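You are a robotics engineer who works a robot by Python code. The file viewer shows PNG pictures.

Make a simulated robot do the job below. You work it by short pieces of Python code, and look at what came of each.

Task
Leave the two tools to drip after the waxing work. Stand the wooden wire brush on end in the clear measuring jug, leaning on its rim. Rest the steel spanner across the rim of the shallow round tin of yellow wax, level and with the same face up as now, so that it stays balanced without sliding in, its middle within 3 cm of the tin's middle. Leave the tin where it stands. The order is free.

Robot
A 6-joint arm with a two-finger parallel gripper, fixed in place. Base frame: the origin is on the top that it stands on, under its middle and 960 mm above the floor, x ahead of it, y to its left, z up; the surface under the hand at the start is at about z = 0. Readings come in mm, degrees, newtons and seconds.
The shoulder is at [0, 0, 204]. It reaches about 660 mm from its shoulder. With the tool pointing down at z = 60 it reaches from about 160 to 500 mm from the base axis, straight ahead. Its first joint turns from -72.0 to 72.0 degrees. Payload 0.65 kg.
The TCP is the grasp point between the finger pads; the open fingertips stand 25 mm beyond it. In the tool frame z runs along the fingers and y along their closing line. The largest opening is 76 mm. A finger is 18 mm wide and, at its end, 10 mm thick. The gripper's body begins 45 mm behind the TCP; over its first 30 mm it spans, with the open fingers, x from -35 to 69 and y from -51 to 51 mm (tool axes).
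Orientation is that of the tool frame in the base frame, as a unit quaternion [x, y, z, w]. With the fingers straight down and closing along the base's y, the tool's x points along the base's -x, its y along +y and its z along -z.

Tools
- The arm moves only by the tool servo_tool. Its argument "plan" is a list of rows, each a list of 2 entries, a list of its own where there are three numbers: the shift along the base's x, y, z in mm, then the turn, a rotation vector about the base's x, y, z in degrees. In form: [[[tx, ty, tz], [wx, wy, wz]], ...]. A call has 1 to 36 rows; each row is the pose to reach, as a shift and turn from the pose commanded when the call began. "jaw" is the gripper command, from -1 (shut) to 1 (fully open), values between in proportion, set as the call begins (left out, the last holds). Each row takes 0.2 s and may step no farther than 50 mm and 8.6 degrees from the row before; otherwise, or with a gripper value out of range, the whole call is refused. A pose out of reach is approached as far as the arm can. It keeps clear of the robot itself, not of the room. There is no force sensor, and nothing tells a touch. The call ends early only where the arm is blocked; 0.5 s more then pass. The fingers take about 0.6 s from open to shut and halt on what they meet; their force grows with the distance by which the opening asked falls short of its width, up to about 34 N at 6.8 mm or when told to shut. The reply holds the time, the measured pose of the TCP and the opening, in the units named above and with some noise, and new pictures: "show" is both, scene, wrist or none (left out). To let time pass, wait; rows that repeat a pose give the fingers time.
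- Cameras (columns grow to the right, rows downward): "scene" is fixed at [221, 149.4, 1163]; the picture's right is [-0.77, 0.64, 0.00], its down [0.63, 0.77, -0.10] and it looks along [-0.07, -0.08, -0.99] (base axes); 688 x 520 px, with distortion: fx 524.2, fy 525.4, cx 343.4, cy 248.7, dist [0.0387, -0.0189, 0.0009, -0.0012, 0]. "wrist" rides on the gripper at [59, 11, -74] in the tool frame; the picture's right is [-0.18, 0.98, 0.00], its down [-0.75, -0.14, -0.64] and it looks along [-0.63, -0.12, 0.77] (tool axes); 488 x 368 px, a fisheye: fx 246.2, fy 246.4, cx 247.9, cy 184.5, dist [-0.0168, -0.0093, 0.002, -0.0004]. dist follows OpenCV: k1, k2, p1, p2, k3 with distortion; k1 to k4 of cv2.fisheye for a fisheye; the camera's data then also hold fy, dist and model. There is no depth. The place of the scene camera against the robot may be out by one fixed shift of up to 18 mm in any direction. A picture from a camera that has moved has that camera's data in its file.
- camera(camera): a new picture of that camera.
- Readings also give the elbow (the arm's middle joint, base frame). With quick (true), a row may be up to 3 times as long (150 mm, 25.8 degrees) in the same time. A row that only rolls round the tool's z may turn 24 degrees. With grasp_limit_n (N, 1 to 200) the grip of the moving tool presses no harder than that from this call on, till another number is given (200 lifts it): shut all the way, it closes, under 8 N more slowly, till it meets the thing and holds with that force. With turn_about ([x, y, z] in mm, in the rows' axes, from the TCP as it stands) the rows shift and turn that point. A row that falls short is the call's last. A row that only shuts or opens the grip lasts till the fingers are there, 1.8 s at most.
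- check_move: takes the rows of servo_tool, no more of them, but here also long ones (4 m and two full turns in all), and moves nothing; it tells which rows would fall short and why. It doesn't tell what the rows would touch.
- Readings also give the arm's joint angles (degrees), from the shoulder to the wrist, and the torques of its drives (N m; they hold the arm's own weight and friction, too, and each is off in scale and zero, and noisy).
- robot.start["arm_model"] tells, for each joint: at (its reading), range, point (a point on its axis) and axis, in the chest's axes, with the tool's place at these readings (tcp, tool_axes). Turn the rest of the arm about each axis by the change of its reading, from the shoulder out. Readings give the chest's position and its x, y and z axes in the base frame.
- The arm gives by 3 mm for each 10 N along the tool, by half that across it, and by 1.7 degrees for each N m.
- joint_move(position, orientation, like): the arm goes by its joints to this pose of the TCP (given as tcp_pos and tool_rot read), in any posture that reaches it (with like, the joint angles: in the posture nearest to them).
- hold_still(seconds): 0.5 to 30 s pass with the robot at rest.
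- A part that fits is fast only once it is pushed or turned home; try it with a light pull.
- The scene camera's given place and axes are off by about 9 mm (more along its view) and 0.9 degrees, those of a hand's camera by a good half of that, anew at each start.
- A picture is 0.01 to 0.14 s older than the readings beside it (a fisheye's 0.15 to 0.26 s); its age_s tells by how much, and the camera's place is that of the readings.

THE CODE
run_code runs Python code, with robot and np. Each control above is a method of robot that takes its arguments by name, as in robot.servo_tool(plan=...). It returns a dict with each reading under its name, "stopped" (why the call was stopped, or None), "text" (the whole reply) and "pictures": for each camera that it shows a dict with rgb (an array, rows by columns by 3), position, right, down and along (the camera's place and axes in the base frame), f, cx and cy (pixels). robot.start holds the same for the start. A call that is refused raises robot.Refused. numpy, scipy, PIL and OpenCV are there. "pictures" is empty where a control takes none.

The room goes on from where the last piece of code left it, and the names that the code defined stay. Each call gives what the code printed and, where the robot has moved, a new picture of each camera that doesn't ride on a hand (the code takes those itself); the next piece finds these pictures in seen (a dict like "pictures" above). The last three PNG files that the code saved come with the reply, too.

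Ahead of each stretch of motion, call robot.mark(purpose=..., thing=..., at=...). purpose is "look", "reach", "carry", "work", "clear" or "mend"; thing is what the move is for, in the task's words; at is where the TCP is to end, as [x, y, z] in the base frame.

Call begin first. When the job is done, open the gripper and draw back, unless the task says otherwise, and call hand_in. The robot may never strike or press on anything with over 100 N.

Request:
begin()

```text
The code runs in /workdir/runs/start0.
time_s: 0.0
tcp_pos: [257.0, 81.6, 335.7]
tool_rot: [0.0, 1.0, 0.002, -0.001]
width: 76.0
joint angles: [-17.4, -1.5, 0.0, 60.5, 0.1, 89.9, 17.4]
joint torques: [0.51, -3.68, 0.05, -3.78, 0.01, 0.02, -0.04]
elbow: [-5.8, -2.9, 405.2]
chest position: [-0.6, 0.0, 203.8]
chest axes: [[1.0, -0.0002, 0.0], [0.0002, 1.0, 0.0], [0.0, 0.0, 1.0]]
at 0 s; pictures: scene
```

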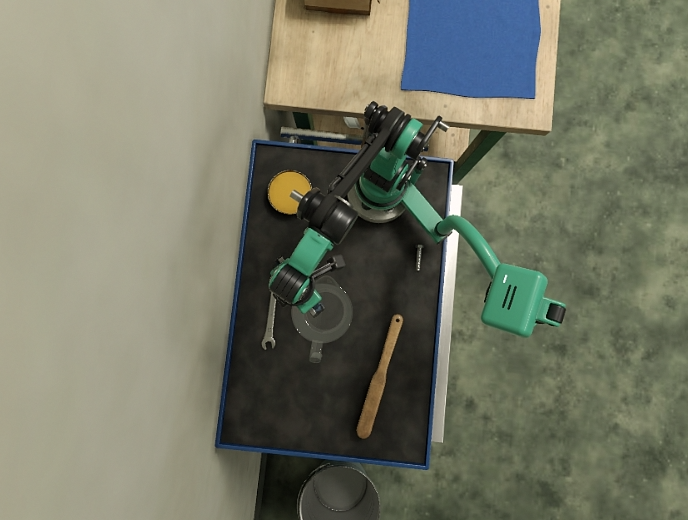

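```python
import cv2
from PIL import Image
print({k:(v if k!='pictures' else list(v.keys())) for k,v in robot.start.items()})
r=robot.camera(camera='scene'); S0=r['pictures']['scene']
r=robot.camera(camera='wrist'); W0=r['pictures']['wrist']
print({k:v for k,v in S0.items() if k!='rgb'})
print({k:v for k,v in W0.items() if k!='rgb'})
def save(img,name,box=None,s=1):
    im=Image.fromarray(np.asarray(img).astype(np.uint8))
    if box: im=im.crop(box)
    im=im.resize((int(im.width*s),int(im.height*s)),Image.BICUBIC); im.save(name)
save(S0['rgb'],'s0.png',(200,120,480,480),3.5)
save(W0['rgb'],'w0.png',None,2.5)
```

```text
{'stopped': None, 'text': 'time_s: 0.0\ntcp_pos: [257.0, 81.6, 335.7]\ntool_rot: [0.0, 1.0, 0.002, -0.001]\nwidth: 76.0\njoint angles: [-17.4, -1.5, 0.0, 60.5, 0.1, 89.9, 17.4]\njoint torques: [0.51, -3.68, 0.05, -3.78, 0.01, 0.02, -0.04]\nelbow: [-5.8, -2.9, 405.2]\nchest position: [-0.6, 0.0, 203.8]\nchest axes: [[1.0, -0.0002, 0.0], [0.0002, 1.0, 0.0], [0.0, 0.0, 1.0]]', 'time_s': 0.0, 'tcp_pos': [257.0, 81.6, 335.7], 'tool_rot': [0.0, 1.0, 0.002, -0.001], 'width': 76.0, 'joint angles': [-17.4, -1.5, 0.0, 60.5, 0.1, 89.9, 17.4], 'joint torques': [0.51, -3.68, 0.05, -3.78, 0.01, 0.02, -0.04], 'elbow': [-5.8, -2.9, 405.2], 'chest position': [-0.6, 0.0, 203.8], 'chest axes': [[1.0, -0.0002, 0.0], [0.0002, 1.0, 0.0], [0.0, 0.0, 1.0]], 'pictures': ['scene', 'wrist'], 'arm_model': {'at': [-17.41, -1.52, 0.0, 60.54, 0.13, 89.93, 17.37], 'range': [[-69.0, 69.0], [-52.0, 84.0], [0.0, 0.0], [28.0, 167.0], [-164.0, 164.0], [-115.0, 115.0], [-172.0, 172.0]], 'point': [[0.0, 0.0, -104.0], [0.0, 0.0, 0.0], [-1.5, -0.5, 60.0], [-5.0, -1.6, 199.9], [161.1, 50.5, 298.3], [256.5, 80.5, 298.3], [256.6, 80.6, 239.3]], 'axis': [[0.0, 0.0, -1.0], [0.0, 0.0, 0.0], [0.0, 0.0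, 0.0], [0.0, 0.0, 0.0], [0.9542, 0.2992, 0.0], [-0.2992, 0.9542, 0.0023], [0.0005, 0.0026, -1.0]], 'slides': [False, False, False, False, False, False, False], 'tcp': [256.6, 80.9, 132.3], 'tool_axes': [[-1.0, -0.0008, -0.0005], [-0.0008, 1.0, 0.0026], [0.0005, 0.0026, -1.0]]}}
{'position': array([ 221. ,  149.4, 1163. ]), 'right': array([-0.7714,  0.6363,  0.    ]), 'down': array([ 0.633 ,  0.7673, -0.1026]), 'along': array([-0.0653, -0.0792, -0.9947]), 'f': 524.2, 'cx': 343.4, 'cy': 248.7, 'fy': 525.4, 'dist': array([ 0.0387, -0.0189,  0.0009, -0.0012,  0.    ]), 'model': 'radial', 'age_s': 0.11}
{'position': array([197.2,  92.1, 410.2]), 'right': array([0.1835, 0.983 , 0.0032]), 'down': array([ 0.7539, -0.1427,  0.6414]), 'along': array([ 0.6309, -0.1153, -0.7672]), 'f': 246.2, 'cx': 247.9, 'cy': 184.5, 'fy': 246.4, 'dist': array([-0.0168, -0.0093,  0.002 , -0.0004]), 'model': 'fisheye', 'age_s': 0.224}
at 0 s; pictures: s0.png, w0.png
```

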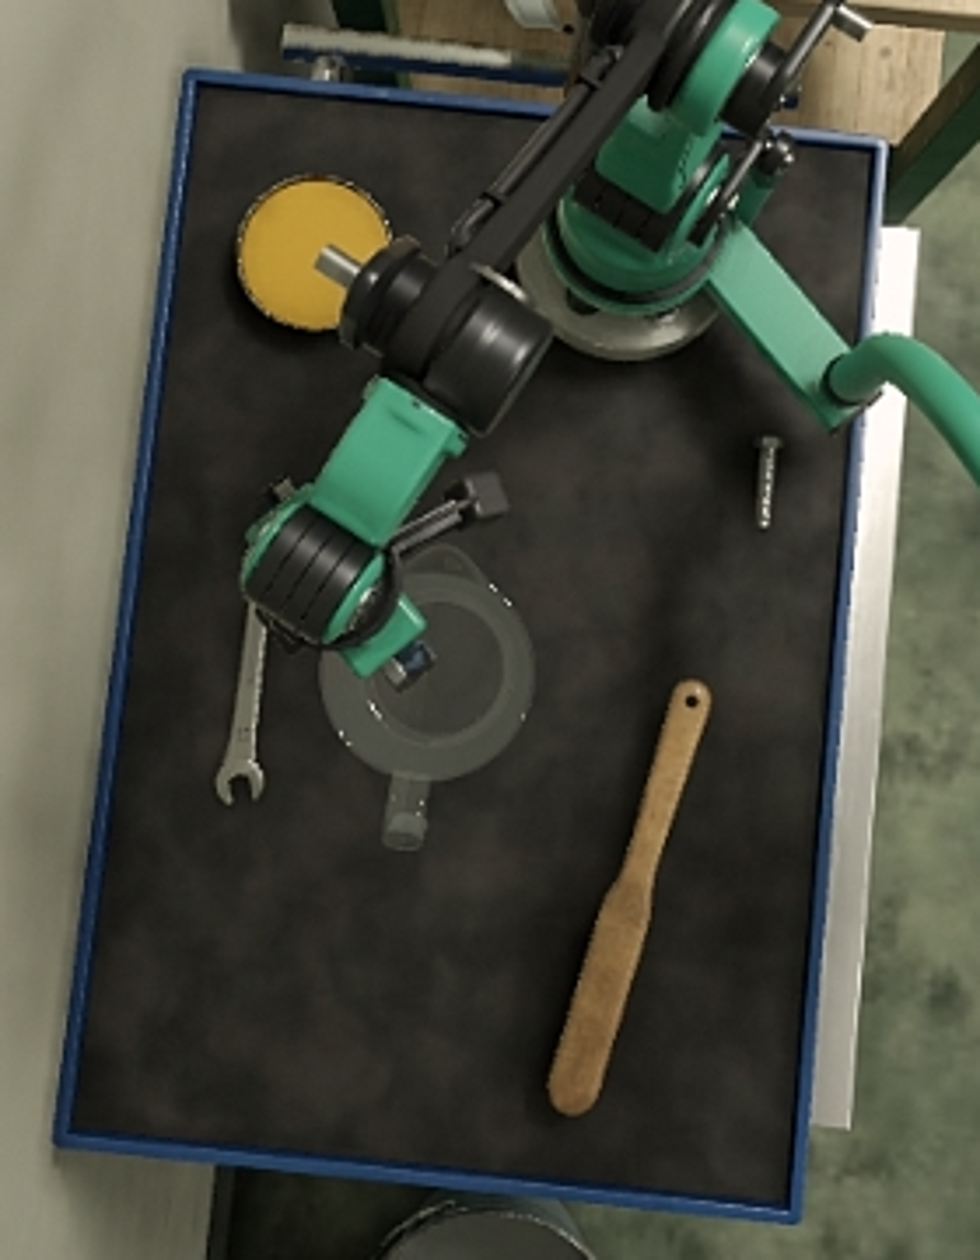

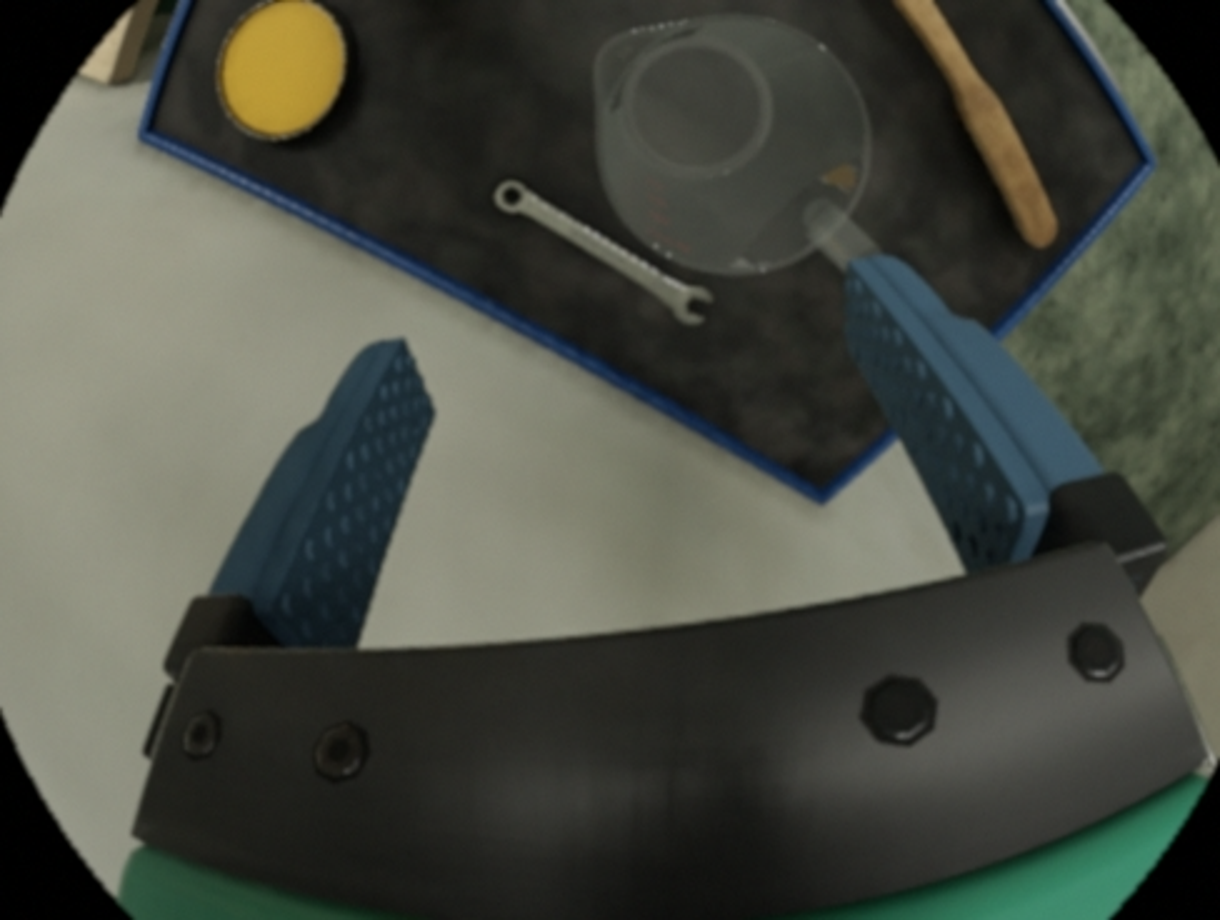

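```python
from scipy.spatial.transform import Rotation as Rot
def Kmat(P): return np.array([[P['f'],0,P['cx']],[0,P.get('fy',P['f']),P['cy']],[0,0,1.]])
def Rm(P):
    M=np.array([P['right'],P['down'],P['along']]).T
    u,s,vt=np.linalg.svd(M); return u@vt
def ray(P,uv):
    p=np.array(uv,float).reshape(-1,1,2)
    if P['model']=='fisheye': n=cv2.fisheye.undistortPoints(p,Kmat(P),np.array(P['dist'],float))
    else: n=cv2.undistortPoints(p,Kmat(P),np.array(P['dist'],float))
    n=n.reshape(-1,2); d=np.c_[n,np.ones(len(n))]@Rm(P).T
    d/=np.linalg.norm(d,axis=1,keepdims=True)
    return d
def onz(P,uv,z):
    d=ray(P,uv); o=np.array(P['position']); t=(z-o[2])/d[:,2]
    return np.squeeze(o+d*t[:,None])
def proj(P,X):
    X=np.array(X,float).reshape(-1,3); c=(X-P['position'])@Rm(P)
    if P['model']=='fisheye':
        r=np.hypot(c[:,0],c[:,1]); th=np.arctan2(r,c[:,2]); k=P['dist']
        td=th*(1+k[0]*th**2+k[1]*th**4+k[2]*th**6+k[3]*th**8)
        return np.squeeze(np.c_[P['cx']+P['f']*td*c[:,0]/r,P['cy']+P['fy']*td*c[:,1]/r])
    uv,_=cv2.projectPoints(c,np.zeros(3),np.zeros(3),Kmat(P),np.array(P['dist'],float))
    return np.squeeze(uv)
def tri(obs):
    A=np.zeros((3,3));b=np.zeros(3)
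    for P,uv in obs:
        d=ray(P,uv)[0];M=np.eye(3)-np.outer(d,d);A+=M;b+=M@P['position']
    X=np.linalg.solve(A,b)
    return X,[float(np.linalg.norm(np.cross(X-P['position'],ray(P,uv)[0]))) for P,uv in obs]
np.set_printoptions(precision=1,suppress=True)
def avg(cam,n=6):
    Ps=[robot.camera(camera=cam)['pictures'][cam] for i in range(n)]
    P=dict(Ps[0]);P['rgb']=np.mean([p['rgb'].astype(float) for p in Ps],0)
    for k in('position','right','down','along'):P[k]=np.mean([p[k] for p in Ps],0)
    return P
S0=avg('scene');W0=avg('wrist')
from PIL import ImageDraw
def zoom(P,name,box,s,gam=1.0,pts=None,grid=10):
    a=255*(np.clip(np.asarray(P['rgb'],float),0,255)/255)**gam
    im=Image.fromarray(a.astype(np.uint8)).crop(box); im=im.resize((int(im.width*s),int(im.height*s)),Image.BICUBIC)
    d=ImageDraw.Draw(im)
    if grid:
        for u in range(-(-box[0]//grid)*grid,box[2],grid):
            x=(u-box[0]+.5)*s; d.line([x,0,x,6],fill='yellow'); d.text((x+2,6),str(u),fill='yellow')
        for v in range(-(-box[1]//grid)*grid,box[3],grid):
            y=(v-box[1]+.5)*s; d.line([0,y,6,y],fill='yellow'); d.text((8,y-5),str(v),fill='yellow')
    if pts is not None:
        for u,v in np.reshape(pts,(-1,2)):
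            x=(u-box[0]+.5)*s;y=(v-box[1]+.5)*s; d.ellipse([x-1.5,y-1.5,x+1.5,y+1.5],fill='red')
    im.save(name)
zoom(S0,'a.png',(250,250,370,380),8,0.7)
zoom(W0,'b.png',(180,0,370,140),6,0.7)
zoom(S0,'c.png',(335,300,425,450),8,0.7)
```

```text
at 0 s; pictures: a.png, b.png, c.png
```

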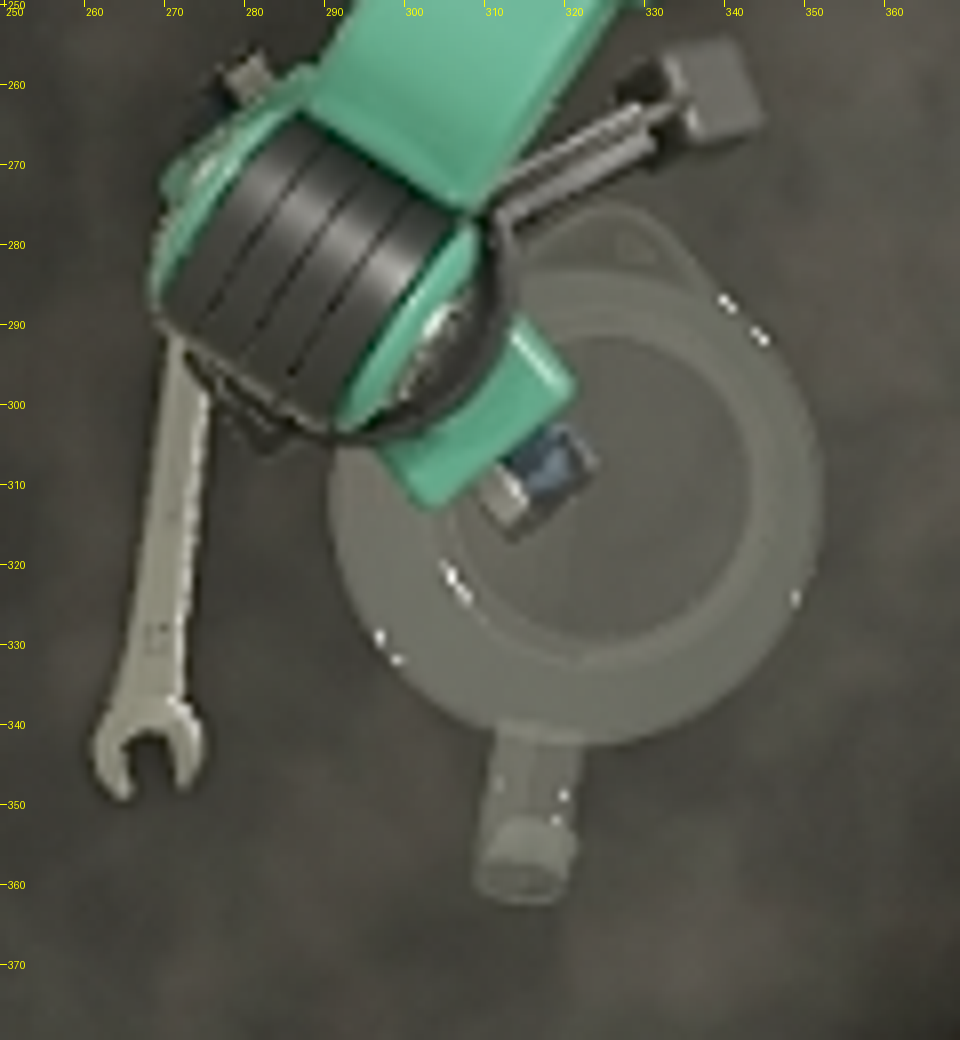

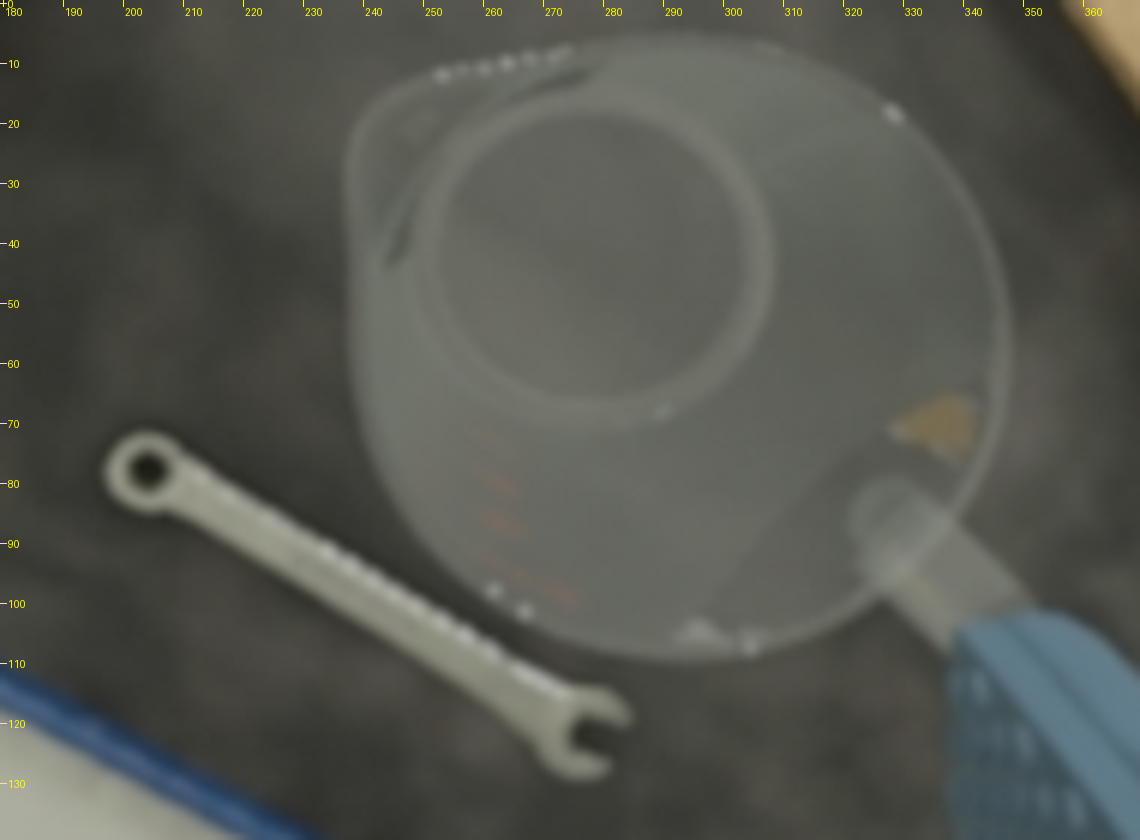

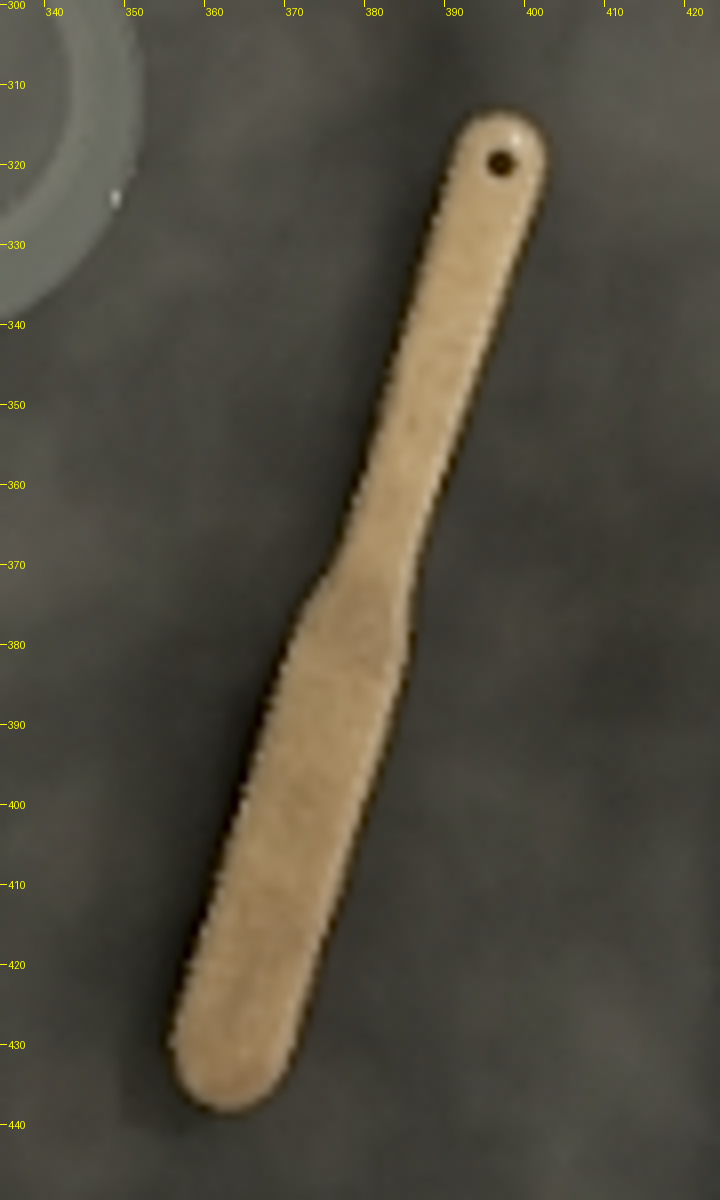

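```python
zoom(S0,'a.png',(240,130,330,230),10,0.8)
zoom(W0,'b.png',(40,0,160,80),10,0.8)
zoom(W0,'c.png',(340,0,480,140),8,0.6)
print('spanner jaw',tri([(S0,(268,342)),(W0,(276,120.7))]), onz(S0,(268,342),4),onz(W0,(276,120.7),4))
print('ring',onz(W0,(204,77.7),4))
print('tips',onz(W0,[(284.5,119.5),(281,127)],4),onz(S0,[(272.5,348),(265,349)],4))
for z in(0,15,30):print('brush',z,onz(S0,[(397,319.8),(398.3,313.3),(381.5,368),(361.5,438.2)],z))
print('corners',onz(S0,[(254,141),(453,160),(428,468),(216,446)],15))
```

```text
spanner jaw (array([404.9, 109.3, -20.9]), [0.33878606406192496, 0.33878606406192413]) [401.1 109.9   4. ] [392.8 108.7   4. ]
ring [288.6   1.6   4. ]
tips [[392.9 124.3   4. ]
 [407.1 116.2   4. ]] [[401.6 126.1   4. ]
 [415.4 117.4   4. ]]
brush 0 [[153.5 252.7   0. ]
 [142.2 243.7   0. ]
 [246.2 310.3   0. ]
 [373.3 395.2   0. ]]
brush 15 [[154.3 251.3  15. ]
 [143.2 242.5  15. ]
 [245.9 308.2  15. ]
 [371.4 392.   15. ]]
brush 30 [[155.2 250.   30. ]
 [144.2 241.3  30. ]
 [245.6 306.1  30. ]
 [369.4 388.8  30. ]]
corners [[ 146.  -256.5   15. ]
 [-170.2   60.5   15. ]
 [ 301.9  526.6   15. ]
 [ 616.8  208.6   15. ]]
at 0 s; pictures: a.png, b.png, c.png
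```

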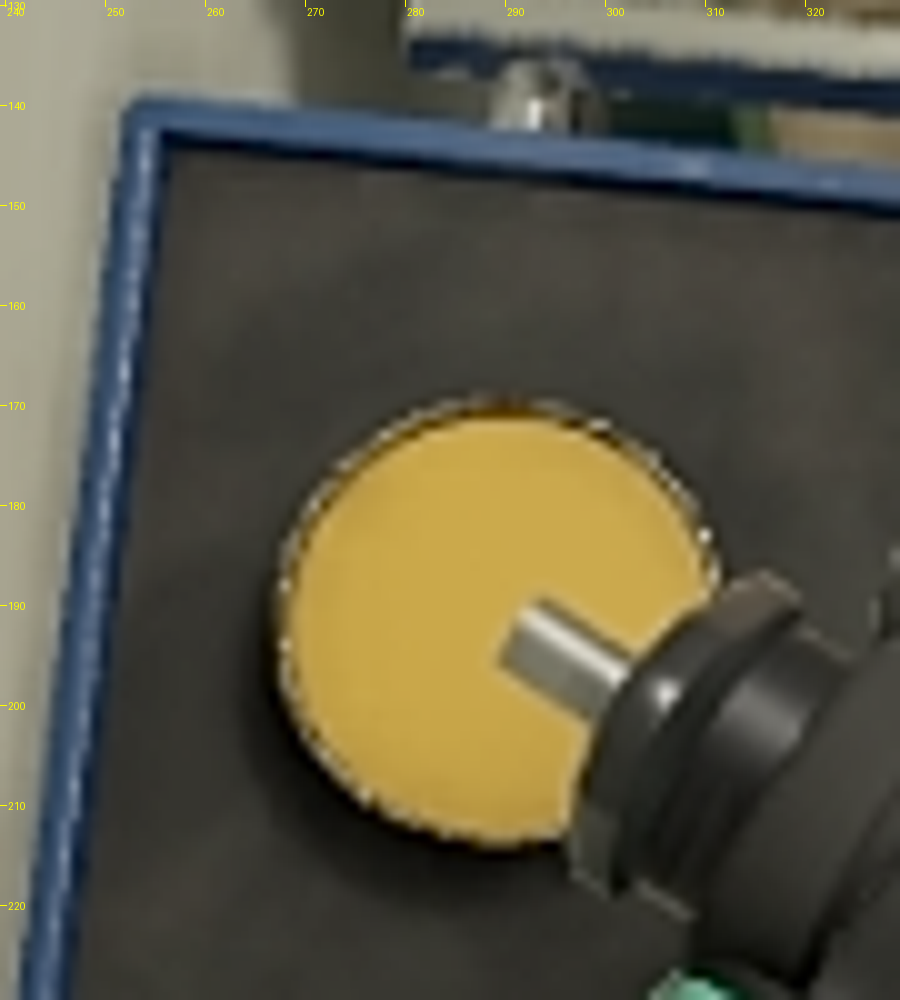

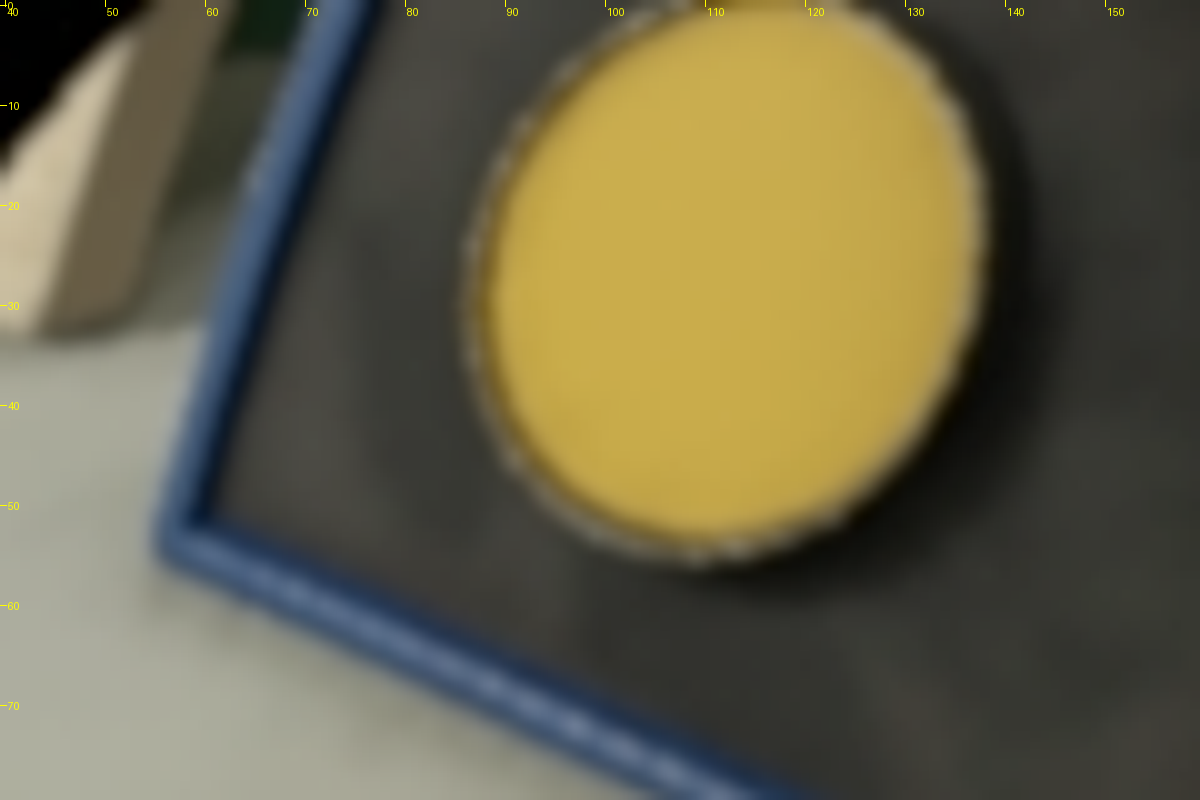

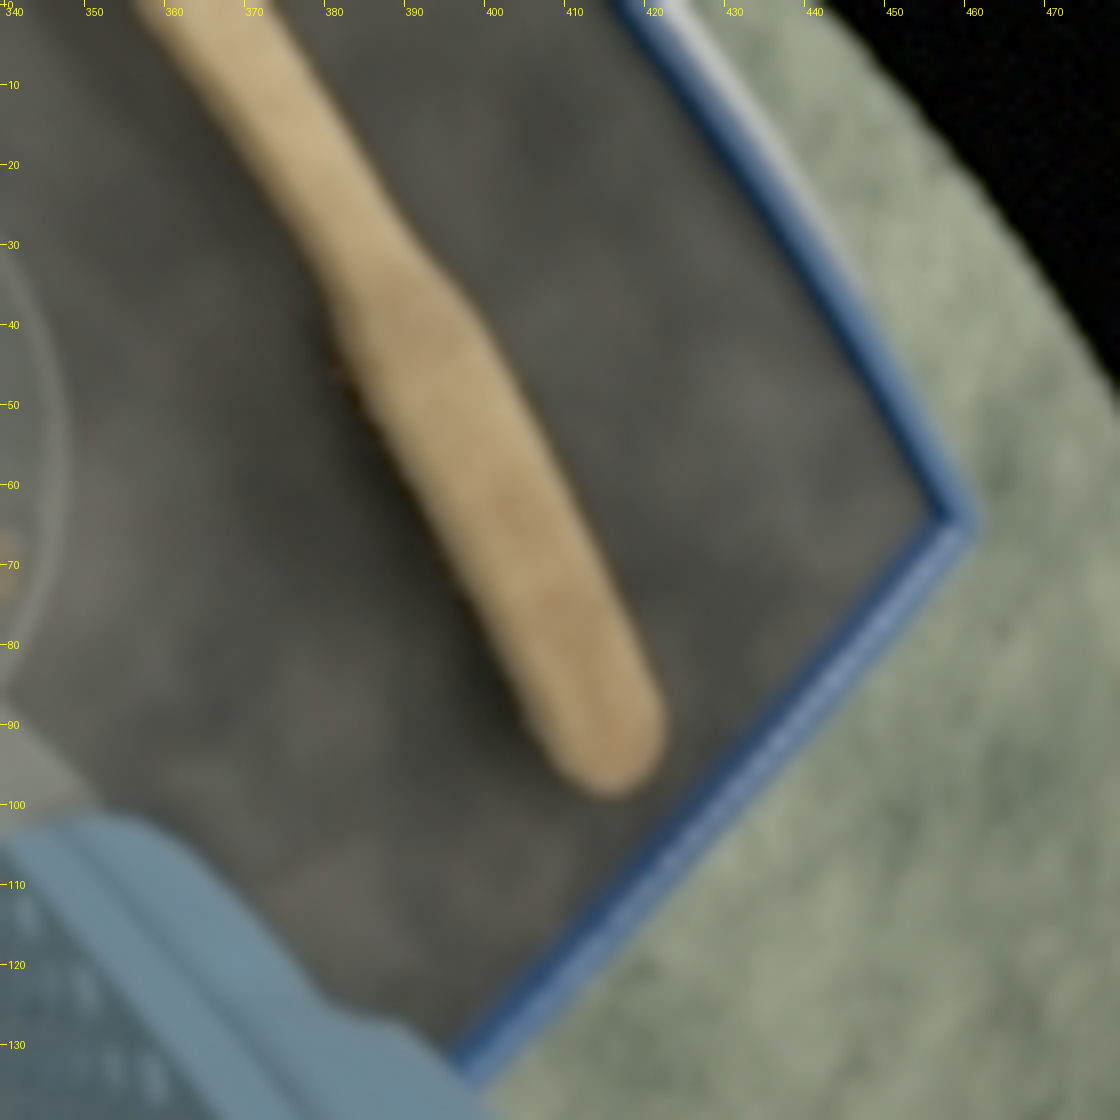

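```python
from scipy.optimize import least_squares
def circ(pts):
    A=np.c_[2*pts[:,:2],np.ones(len(pts))];b=(pts[:,:2]**2).sum(1);x=np.linalg.lstsq(A,b,rcond=None)[0]
    r=np.sqrt(x[2]+x[0]**2+x[1]**2);return x[:2],r,np.std(np.linalg.norm(pts[:,:2]-x[:2],axis=1))
def z2(box,s,pts): return np.array(pts,float)/s-0.5+np.array(box[:2])
jrS=z2((250,250),8,[(328,500),(345,590),(400,675),(470,722),(600,744),(700,712),(775,640),(815,555),(823,480),(805,395),(765,335)])
jrW=z2((180,0),6,[(680,30),(790,47),(900,112),(975,205),(1012,340),(1000,440),(960,510),(860,610),(760,652),(680,661),(560,635),(440,560),(378,460),(352,370)])
jbS=z2((250,250),8,[(590,308),(700,340),(755,410),(770,480),(745,570),(680,640),(590,665),(490,635),(437,570)])
jbW=z2((180,0),6,[(590,85),(700,125),(755,185),(776,260),(750,345),(680,405),(590,432),(490,400),(430,335),(412,255),(440,165),(510,105)])
tS=z2((240,130),10,[(500,400),(400,421),(325,485),(285,560),(283,650),(310,735),(365,797),(440,830),(500,840),(600,425),(660,465),(705,537),(715,575)])
tW=z2((40,0),10,[(620,25),(565,72),(520,130),(485,200),(468,290),(478,385),(515,465),(580,525),(640,552),(700,558),(770,543),(835,515),(910,445),(960,350),(982,240),(965,130),(925,70),(880,25)])
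for nm,a,b,zs in(('jug rim',jrS,jrW,(100,120,140,150,160,180)),('jug base',jbS,jbW,(0,5,10)),('tin',tS,tW,(10,20,30,40))):
    for z in zs: print(nm,z,circ(onz(S0,a,z)),circ(onz(W0,b,z)))
print('brush tip',tri([(S0,(361.8,438.2)),(W0,(418.5,98.3))]))
print('corner A',tri([(S0,(254,141)),(W0,(57,53.5))]))
print('corner B',tri([(S0,(428.5,467)),(W0,(459.5,64.5))]))
print('corner C',tri([(S0,(216.8,445.5)),(W0,(328.5,199))]))
```

```text
jug rim 100 (array([265.6, 133.9]), np.float64(62.30740113791962), np.float64(0.24317372908209972)) (array([262.5, 140.9]), np.float64(71.30212610421958), np.float64(0.42800186226033626))
jug rim 120 (array([264.7, 134.2]), np.float64(61.13510760757082), np.float64(0.23859849429224905)) (array([258.3, 137.8]), np.float64(66.70495485313795), np.float64(0.40040664225641676))
jug rim 140 (array([263.9, 134.5]), np.float64(59.96281407722117), np.float64(0.23402325950240263)) (array([254.1, 134.6]), np.float64(62.10778360205655), np.float64(0.37281142225250025))
jug rim 150 (array([263.5, 134.6]), np.float64(59.376667312045186), np.float64(0.23173564210747324)) (array([252. , 133.1]), np.float64(59.80919797651505), np.float64(0.3590138122505403))
jug rim 160 (array([263.1, 134.8]), np.float64(58.79052054687112), np.float64(0.22944802471255232)) (array([249.9, 131.5]), np.float64(57.51061235097359), np.float64(0.3452162022485792))
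jug rim 180 (array([262.2, 135.1]), np.float64(57.618227016521566), np.float64(0.22487278992270385)) (array([245.6, 128.3]), np.float64(52.91344109992346), np.float64(0.3176209822449653))
jug base 0 (array([264.6, 133.5]), np.float64(48.80588827743941), np.float64(0.4436809886246584)) (array([252.9, 133.2]), np.float64(49.481733923561805), np.float64(0.5948832069786238))
jug base 5 (array([264.4, 133.6]), np.float64(48.596060726804495), np.float64(0.4417735037208511)) (array([252.2, 132.7]), np.float64(48.87859235940367), np.float64(0.5876320708623595))
jug base 10 (array([264.2, 133.7]), np.float64(48.38623317617061), np.float64(0.43986601881705056)) (array([251.5, 132.2]), np.float64(48.27545079524472), np.float64(0.5803809347460935))
tin 10 (array([ 156.5, -118.3]), np.float64(49.56252098116132), np.float64(0.4013059689541468)) (array([ 144.5, -131.7]), np.float64(53.13461353385125), np.float64(0.29370153390334536))
tin 20 (array([ 157.1, -116. ]), np.float64(49.13266390413448), np.float64(0.39782543149573824)) (array([ 145.9, -126.1]), np.float64(51.80691204624928), np.float64(0.28636266499021823))
tin 30 (array([ 157.6, -113.7]), np.float64(48.70280682710792), np.float64(0.3943448940373287)) (array([ 147.2, -120.5]), np.float64(50.47921055864647), np.float64(0.279023796077089))
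tin 40 (array([ 158.2, -111.4]), np.float64(48.27294975008153), np.float64(0.3908643565789289)) (array([ 148.5, -114.9]), np.float64(49.1515090710441), np.float64(0.27168492716396436))
brush tip (array([365.8, 391.6,  27.2]), [3.9348882630568722, 3.9348882630569886])
corner A (array([ 143.1, -250.6,   30. ]), [3.9202064185812318, 3.920206418581216])
corner B (array([295.6, 530.9,   2.3]), [5.1937550554765615, 5.193755055476588])
corner C (array([621.7, 211.5,  -6.4]), [1.611652400165953, 1.6116524001660284])
at 0 s; pictures: none, as the robot has not moved
```

```python
np.set_printoptions(precision=1,suppress=True)
S0c=dict(S0);S0c['position']=S0['position']+np.array([-10,-1,0])
tcp=np.array([257,81.3,335.9])
for z in (75,90,107):
    print(z,onz(S0,z2((250,250),8,[(430,510),(575,392),(512,315),(380,450)]),tcp[2]+z)-tcp)
print('finger blk',onz(S0,z2((250,250),8,[(515,542),(597,462),(255,52),(215,85)]),tcp[2]+45)-tcp)
print('cam',onz(S0,z2((250,250),8,[(715,90),(728,35),(765,125)]),tcp[2]+84)-tcp)
print('wrist',onz(S0,z2((250,250),8,[(155,310),(300,110),(470,220),(335,425),(520,290)]),tcp[2]+166)-tcp)
n=np.array([.703,-.711,0])
w=onz(S0,[(262,460),(257,515),(272,20)],-960);print('wall',w,w@n)
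print('edge',onz(S0c,[(252,141),(215,446)],15)@n)
# fingers in the wrist picture
def toolpts(p,Rt,pts): return np.array(p)+np.array(pts,float)@Rt.T
Rt=Rot.from_quat([0,1,0.002,-0.001]).as_matrix()
pts=[(sx*9,sy*38,25) for sx in(1,-1) for sy in(1,-1)]
print(proj(W0,toolpts(tcp,Rt,pts)))
zoom(W0,'a.png',(60,90,480,280),3,0.7,proj(W0,toolpts(tcp,Rt,pts)),20)
zoom(S0,'b.png',(250,90,580,350),4,0.7,None,20)
```

```text
75 [[ 17.3  42.9  75. ]
 [-15.8  43.2  75. ]
 [-15.7  25.5  75. ]
 [ 17.5  29.1  75. ]]
90 [[ 16.2  43.4  90. ]
 [-16.2  43.7  90. ]
 [-16.1  26.3  90. ]
 [ 16.4  29.8  90. ]]
107 [[ 15.   44.  107. ]
 [-16.6  44.3 107. ]
 [-16.6  27.3 107. ]
 [ 15.2  30.7 107. ]]
finger blk [[ 11.   56.5  45. ]
 [-10.   54.8  45. ]
 [ -8.8 -44.8  45. ]
 [  0.8 -44.7  45. ]]
cam [[-68.9  18.1  84. ]
 [-76.9  12.   84. ]
 [-71.8  28.6  84. ]]
wrist [[ 24.5  -5.7 166. ]
 [-12.7 -15.6 166. ]
 [-22.5  14.9 166. ]
 [ 14.   26.3 166. ]
 [-21.6  28.4 166. ]]
wall [[ 848.2  413.9 -960. ]
 [ 987.2  559.1 -960. ]
 [-303.8 -961.  -960. ]] [302.  296.5 469.7]
edge [283.1 281.1]
[[326.8 120.1]
 [167.8 146.2]
 [327.2 152.7]
 [179.9 174.9]]
at 0 s; pictures: a.png, b.png
```

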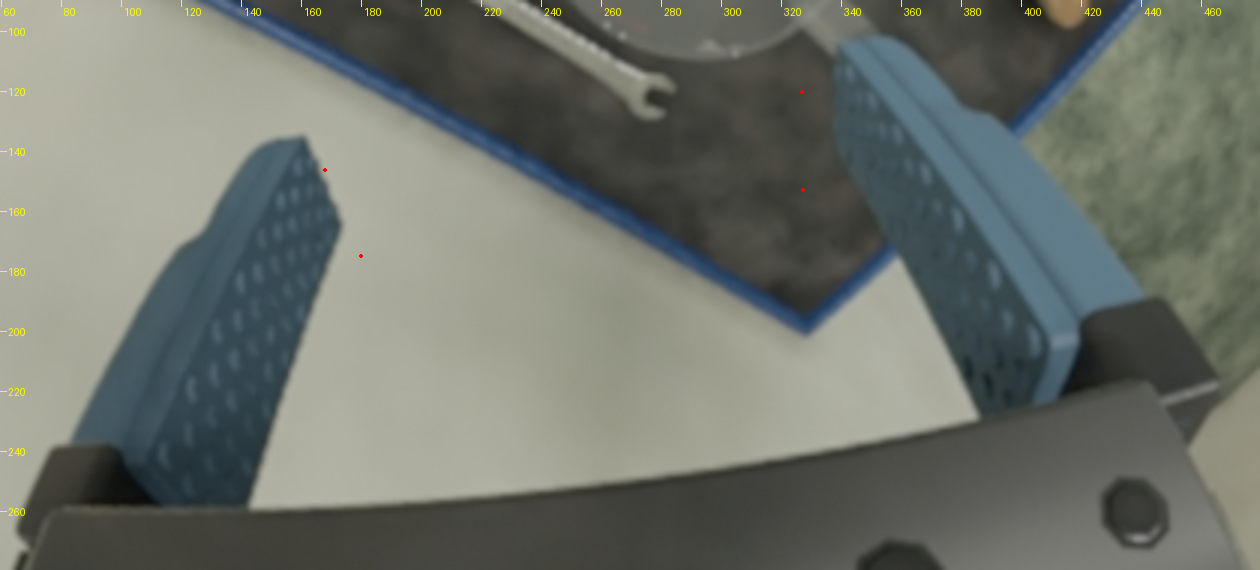

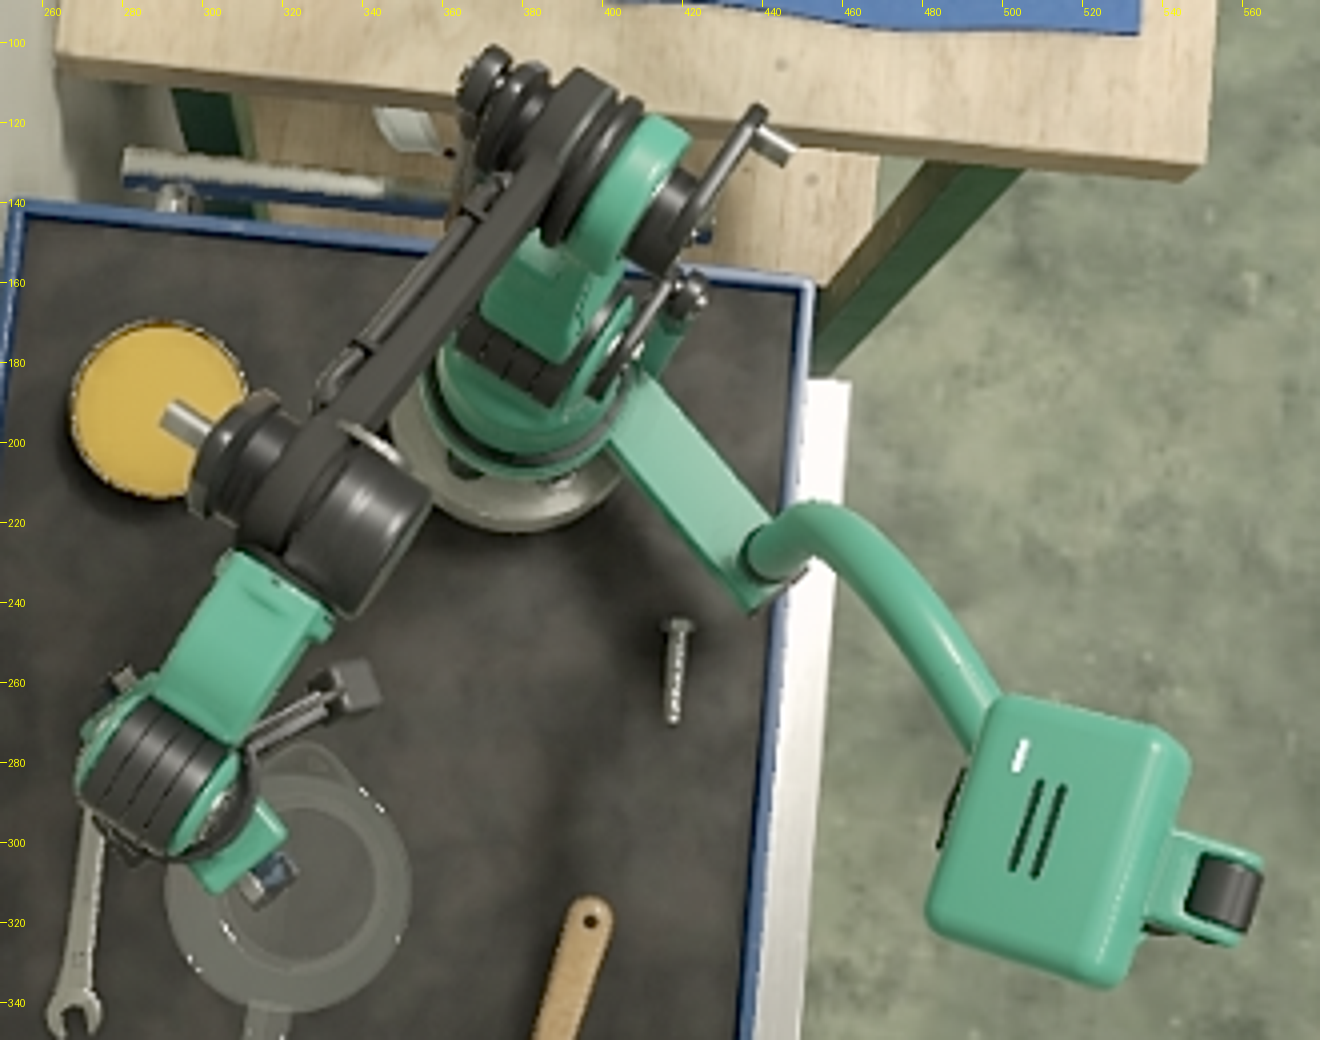

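```python
from scipy.spatial.transform import Slerp
from scipy.interpolate import PchipInterpolator, CubicSpline
def reading(n=6):
    rs=[robot.camera(camera='wrist') for i in range(n)]
    P=dict(rs[0]['pictures']['wrist']);P['rgb']=np.mean([r['pictures']['wrist']['rgb'].astype(float) for r in rs],0)
    for k in('position','right','down','along'):P[k]=np.mean([r['pictures']['wrist'][k] for r in rs],0)
    if 'tcp_pos' in rs[0]:
        P['tcp']=np.mean([r['tcp_pos'] for r in rs],0);P['Rt']=Rot.from_quat([r['tool_rot'] for r in rs]).mean();P['width']=np.mean([r['width'] for r in rs])
    return P
r=robot.camera(camera='wrist');print(r['text'])
W0=reading(8);print(W0.get('tcp'),W0['Rt'].as_quat()*1000)
CMD=[W0['tcp'].copy(),W0['Rt']]
RD=Rot.from_quat([0,1,0,0])
def ori(yaw,pitch=0):
    # pitch>0: the tool tip swings toward the hand's forward direction (azimuth yaw)
    return Rot.from_euler('z',yaw,degrees=True)*Rot.from_euler('y',-pitch,degrees=True)*RD
def mkpath(wps,vmax=40,wmax=7.5,start=None,nmin=2,ease=0.25):
    p0,R0=start or CMD
    ps=np.array([p0]+[w[0] for w in wps],float);Rs=[R0]+[w[1] for w in wps]
    seg=[max(np.linalg.norm(ps[i+1]-ps[i])/vmax,np.degrees((Rs[i+1]*Rs[i].inv()).magnitude())/wmax,1e-3) for i in range(len(wps))]
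    s=np.r_[0,np.cumsum(seg)]
    fp=PchipInterpolator(s,ps) if len(s)>2 else (lambda t: ps[0]+np.outer(t/s[-1],ps[1]-ps[0]))
    fr=Slerp(s,Rot.concatenate(Rs))
    n=max(nmin,int(np.ceil(s[-1]/(1-ease))))
    while True:
        tt=np.linspace(0,1,2001);v=np.clip(np.minimum(tt,1-tt)/ease,0.0,1)+0.02;c=np.cumsum(v);c=(c-c[0])/(c[-1]-c[0])
        t=np.interp(np.arange(1,n+1)/n,tt,c)*s[-1];t=np.clip(t,0,s[-1])
        P=fp(t);R=fr(t)
        dp=np.linalg.norm(np.diff(np.vstack([p0,P]),axis=0),axis=1).max()
        Ra=Rot.concatenate([R0,R]);dw=np.degrees((Ra[1:]*Ra[:-1].inv()).magnitude()).max()
        if dp<49 and dw<8.4:break
        n+=1
    return [(P[i],R[i]) for i in range(n)]
def torows(path): return [[[float(x) for x in p-CMD[0]],[float(x) for x in (R*CMD[1].inv()).as_rotvec(degrees=True)]] for p,R in path]
def check(wps): print(robot.check_move(plan=torows(wps))['text'])
def run(path,**kw):
    r=robot.servo_tool(plan=torows(path),**kw)
    if r['stopped']: print('STOPPED',r['text'])
    CMD[0]=np.array(path[-1][0]);CMD[1]=path[-1][1]
    e=(Rot.from_quat(r['tool_rot'])*CMD[1].inv()).as_rotvec(degrees=True)
    print(len(path),'rows t',r['time_s'],'tcp',r['tcp_pos'],'err',np.array(r['tcp_pos'])-CMD[0],e,'w',r['width'],'q',r['joint angles'],'tq',r['joint torques'])
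    return r
def jaw(w): return 2*w/76-1
check([((340,56,190),ori(45.8)),((340,56,26),ori(45.8)),((340,56,90),ori(45.8)),((240,-45,100),ori(45.8)),((148,-116,100),ori(45.8)),((148,-116,55),ori(45.8))])
```

```text
taken
Traceback (most recent call last):
  File "code6", line 12, in <module>
    W0=reading(8);print(W0.get('tcp'),W0['Rt'].as_quat()*1000)
                                      ~~^^^^^^
KeyError: 'Rt'
at 0 s; pictures: none, as the robot has not moved
```

```python
print(r.keys())
W0=avg('wrist',8)
print(W0['position'],Rm(W0).round(4).tolist())
RD=Rot.from_quat([0,1,0,0])
CMD=[np.array([256.5,81.2,336.0]),Rot.from_quat([0,1,0.0015,-0.0005])]
def ori(yaw,pitch=0):
    return Rot.from_euler('z',yaw,degrees=True)*Rot.from_euler('y',-pitch,degrees=True)*RD
def mkpath(wps,vmax=40,wmax=7.5,start=None,nmin=2,ease=0.25):
    p0,R0=start or CMD
    ps=np.array([p0]+[w[0] for w in wps],float);Rs=[R0]+[w[1] for w in wps]
    seg=[max(np.linalg.norm(ps[i+1]-ps[i])/vmax,np.degrees((Rs[i+1]*Rs[i].inv()).magnitude())/wmax,1e-3) for i in range(len(wps))]
    s=np.r_[0,np.cumsum(seg)]
    fp=PchipInterpolator(s,ps) if len(s)>2 else (lambda t: ps[0]+np.outer(t/s[-1],ps[1]-ps[0]))
    fr=Slerp(s,Rot.concatenate(Rs))
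    n=max(nmin,int(np.ceil(s[-1]/(1-ease))))
    while True:
        tt=np.linspace(0,1,2001);v=np.clip(np.minimum(tt,1-tt)/ease,0.0,1)+0.02;c=np.cumsum(v);c=(c-c[0])/(c[-1]-c[0])
        t=np.interp(np.arange(1,n+1)/n,tt,c)*s[-1];t=np.clip(t,0,s[-1])
        P=fp(t);R=fr(t)
        dp=np.linalg.norm(np.diff(np.vstack([p0,P]),axis=0),axis=1).max()
        Ra=Rot.concatenate([R0,R]);dw=np.degrees((Ra[1:]*Ra[:-1].inv()).magnitude()).max()
        if dp<49 and dw<8.4:break
        n+=1
    return [(P[i],R[i]) for i in range(n)]
def torows(path): return [[[float(x) for x in np.array(p)-CMD[0]],[float(x) for x in (R*CMD[1].inv()).as_rotvec(degrees=True)]] for p,R in path]
def check(wps): print(robot.check_move(plan=torows(wps))['text'])
def run(path,**kw):
    global LAST
    r=robot.servo_tool(plan=torows(path),**kw);LAST=r
    if r['stopped']: print('STOPPED',r['text'])
    CMD[0]=np.array(path[-1][0],float);CMD[1]=path[-1][1]
    e=(Rot.from_quat(r['tool_rot'])*CMD[1].inv()).as_rotvec(degrees=True)
    print(len(path),'rows t',r['time_s'],'tcp',r['tcp_pos'],'err',np.array(r['tcp_pos'])-CMD[0],e,'w',r['width'],'q',r['joint angles'],'tq',r['joint torques'])
    return r
def jaw(w): return 2*w/76-1
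check([((340,56,190),ori(45.8)),((340,56,26),ori(45.8)),((340,56,90),ori(45.8)),((240,-45,100),ori(45.8)),((148,-116,100),ori(45.8)),((148,-116,55),ori(45.8))])
```

```text
dict_keys(['stopped', 'text', 'taken', 'pictures'])
[197.2  92.1 410.2] [[0.1835, 0.7538, 0.6309], [0.983, -0.1427, -0.1153], [0.0032, 0.6414, -0.7672]]
every row is in reach
at 0 s; pictures: scene
```

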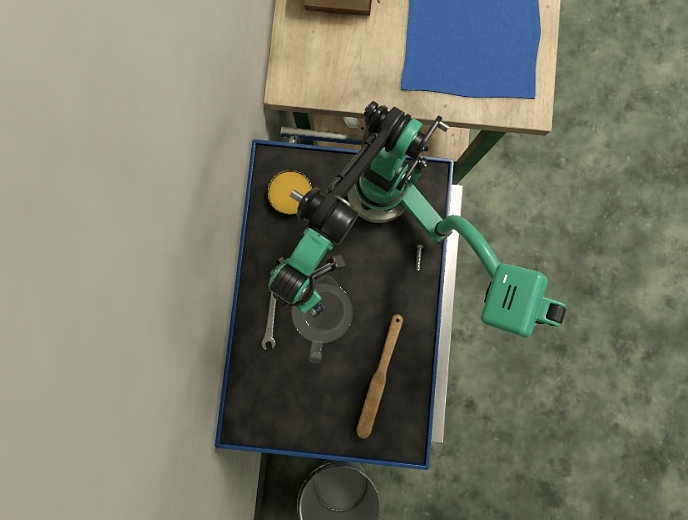

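```python
robot.mark(purpose='reach',thing='steel spanner',at=[340,55,26])
r=run(mkpath([((340,55,170),ori(45.8))]),jaw=jaw(34))
W1=avg('wrist');W1['r']=r
print(W1['position'])
zoom(W1,'a.png',(0,0,488,368),2.5,0.7,proj(W1,[(288.6,1.6,4),(392.8,108.7,4)]),20)
```

```text
9 rows t 2.3 tcp [339.7, 53.0, 169.7] err [-0.3 -2.  -0.3] [0.2 0.2 0.1] w 34.2 q [-9.0, 15.6, 0.0, 107.7, 0.1, 90.1, -36.8] tq [0.75, -5.59, 0.14, -4.28, -0.02, -0.02, -0.05]
[291.   19.4 243.8]
at 2 s; pictures: scene, a.png
```

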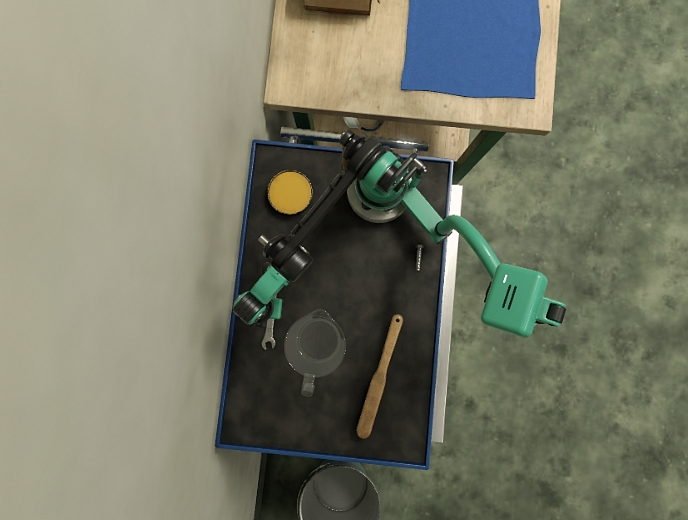

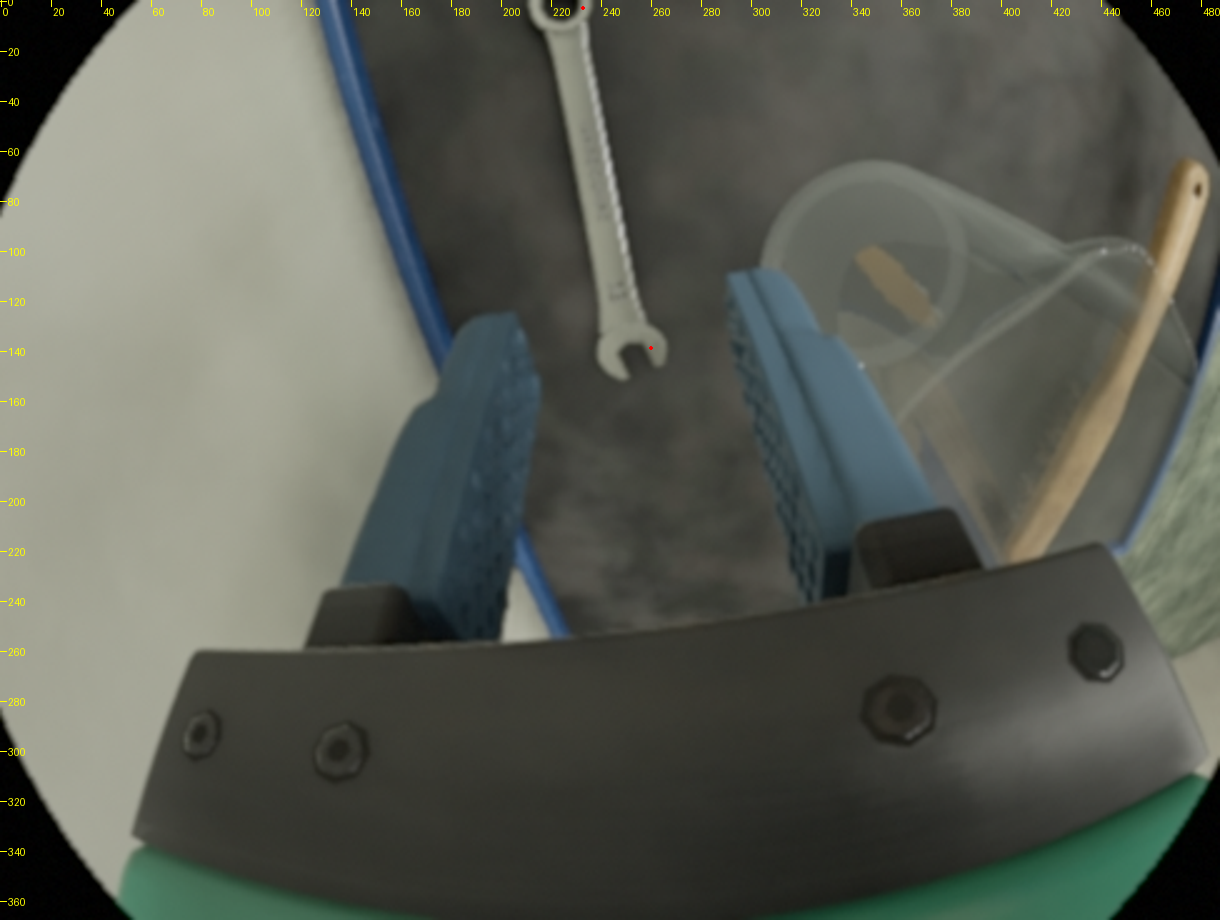

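```python
S1=avg('scene')
zoom(S1,'a.png',(230,270,370,410),8,0.7)
zoom(W1,'b.png',(290,50,488,240),6,0.7)
d=np.abs(S1['rgb']-S0['rgb']).mean(2)
save(np.clip(d*6,0,255),'c.png',(200,90,580,500),2.5)
```

```text
at 2 s; pictures: a.png, b.png, c.png
```

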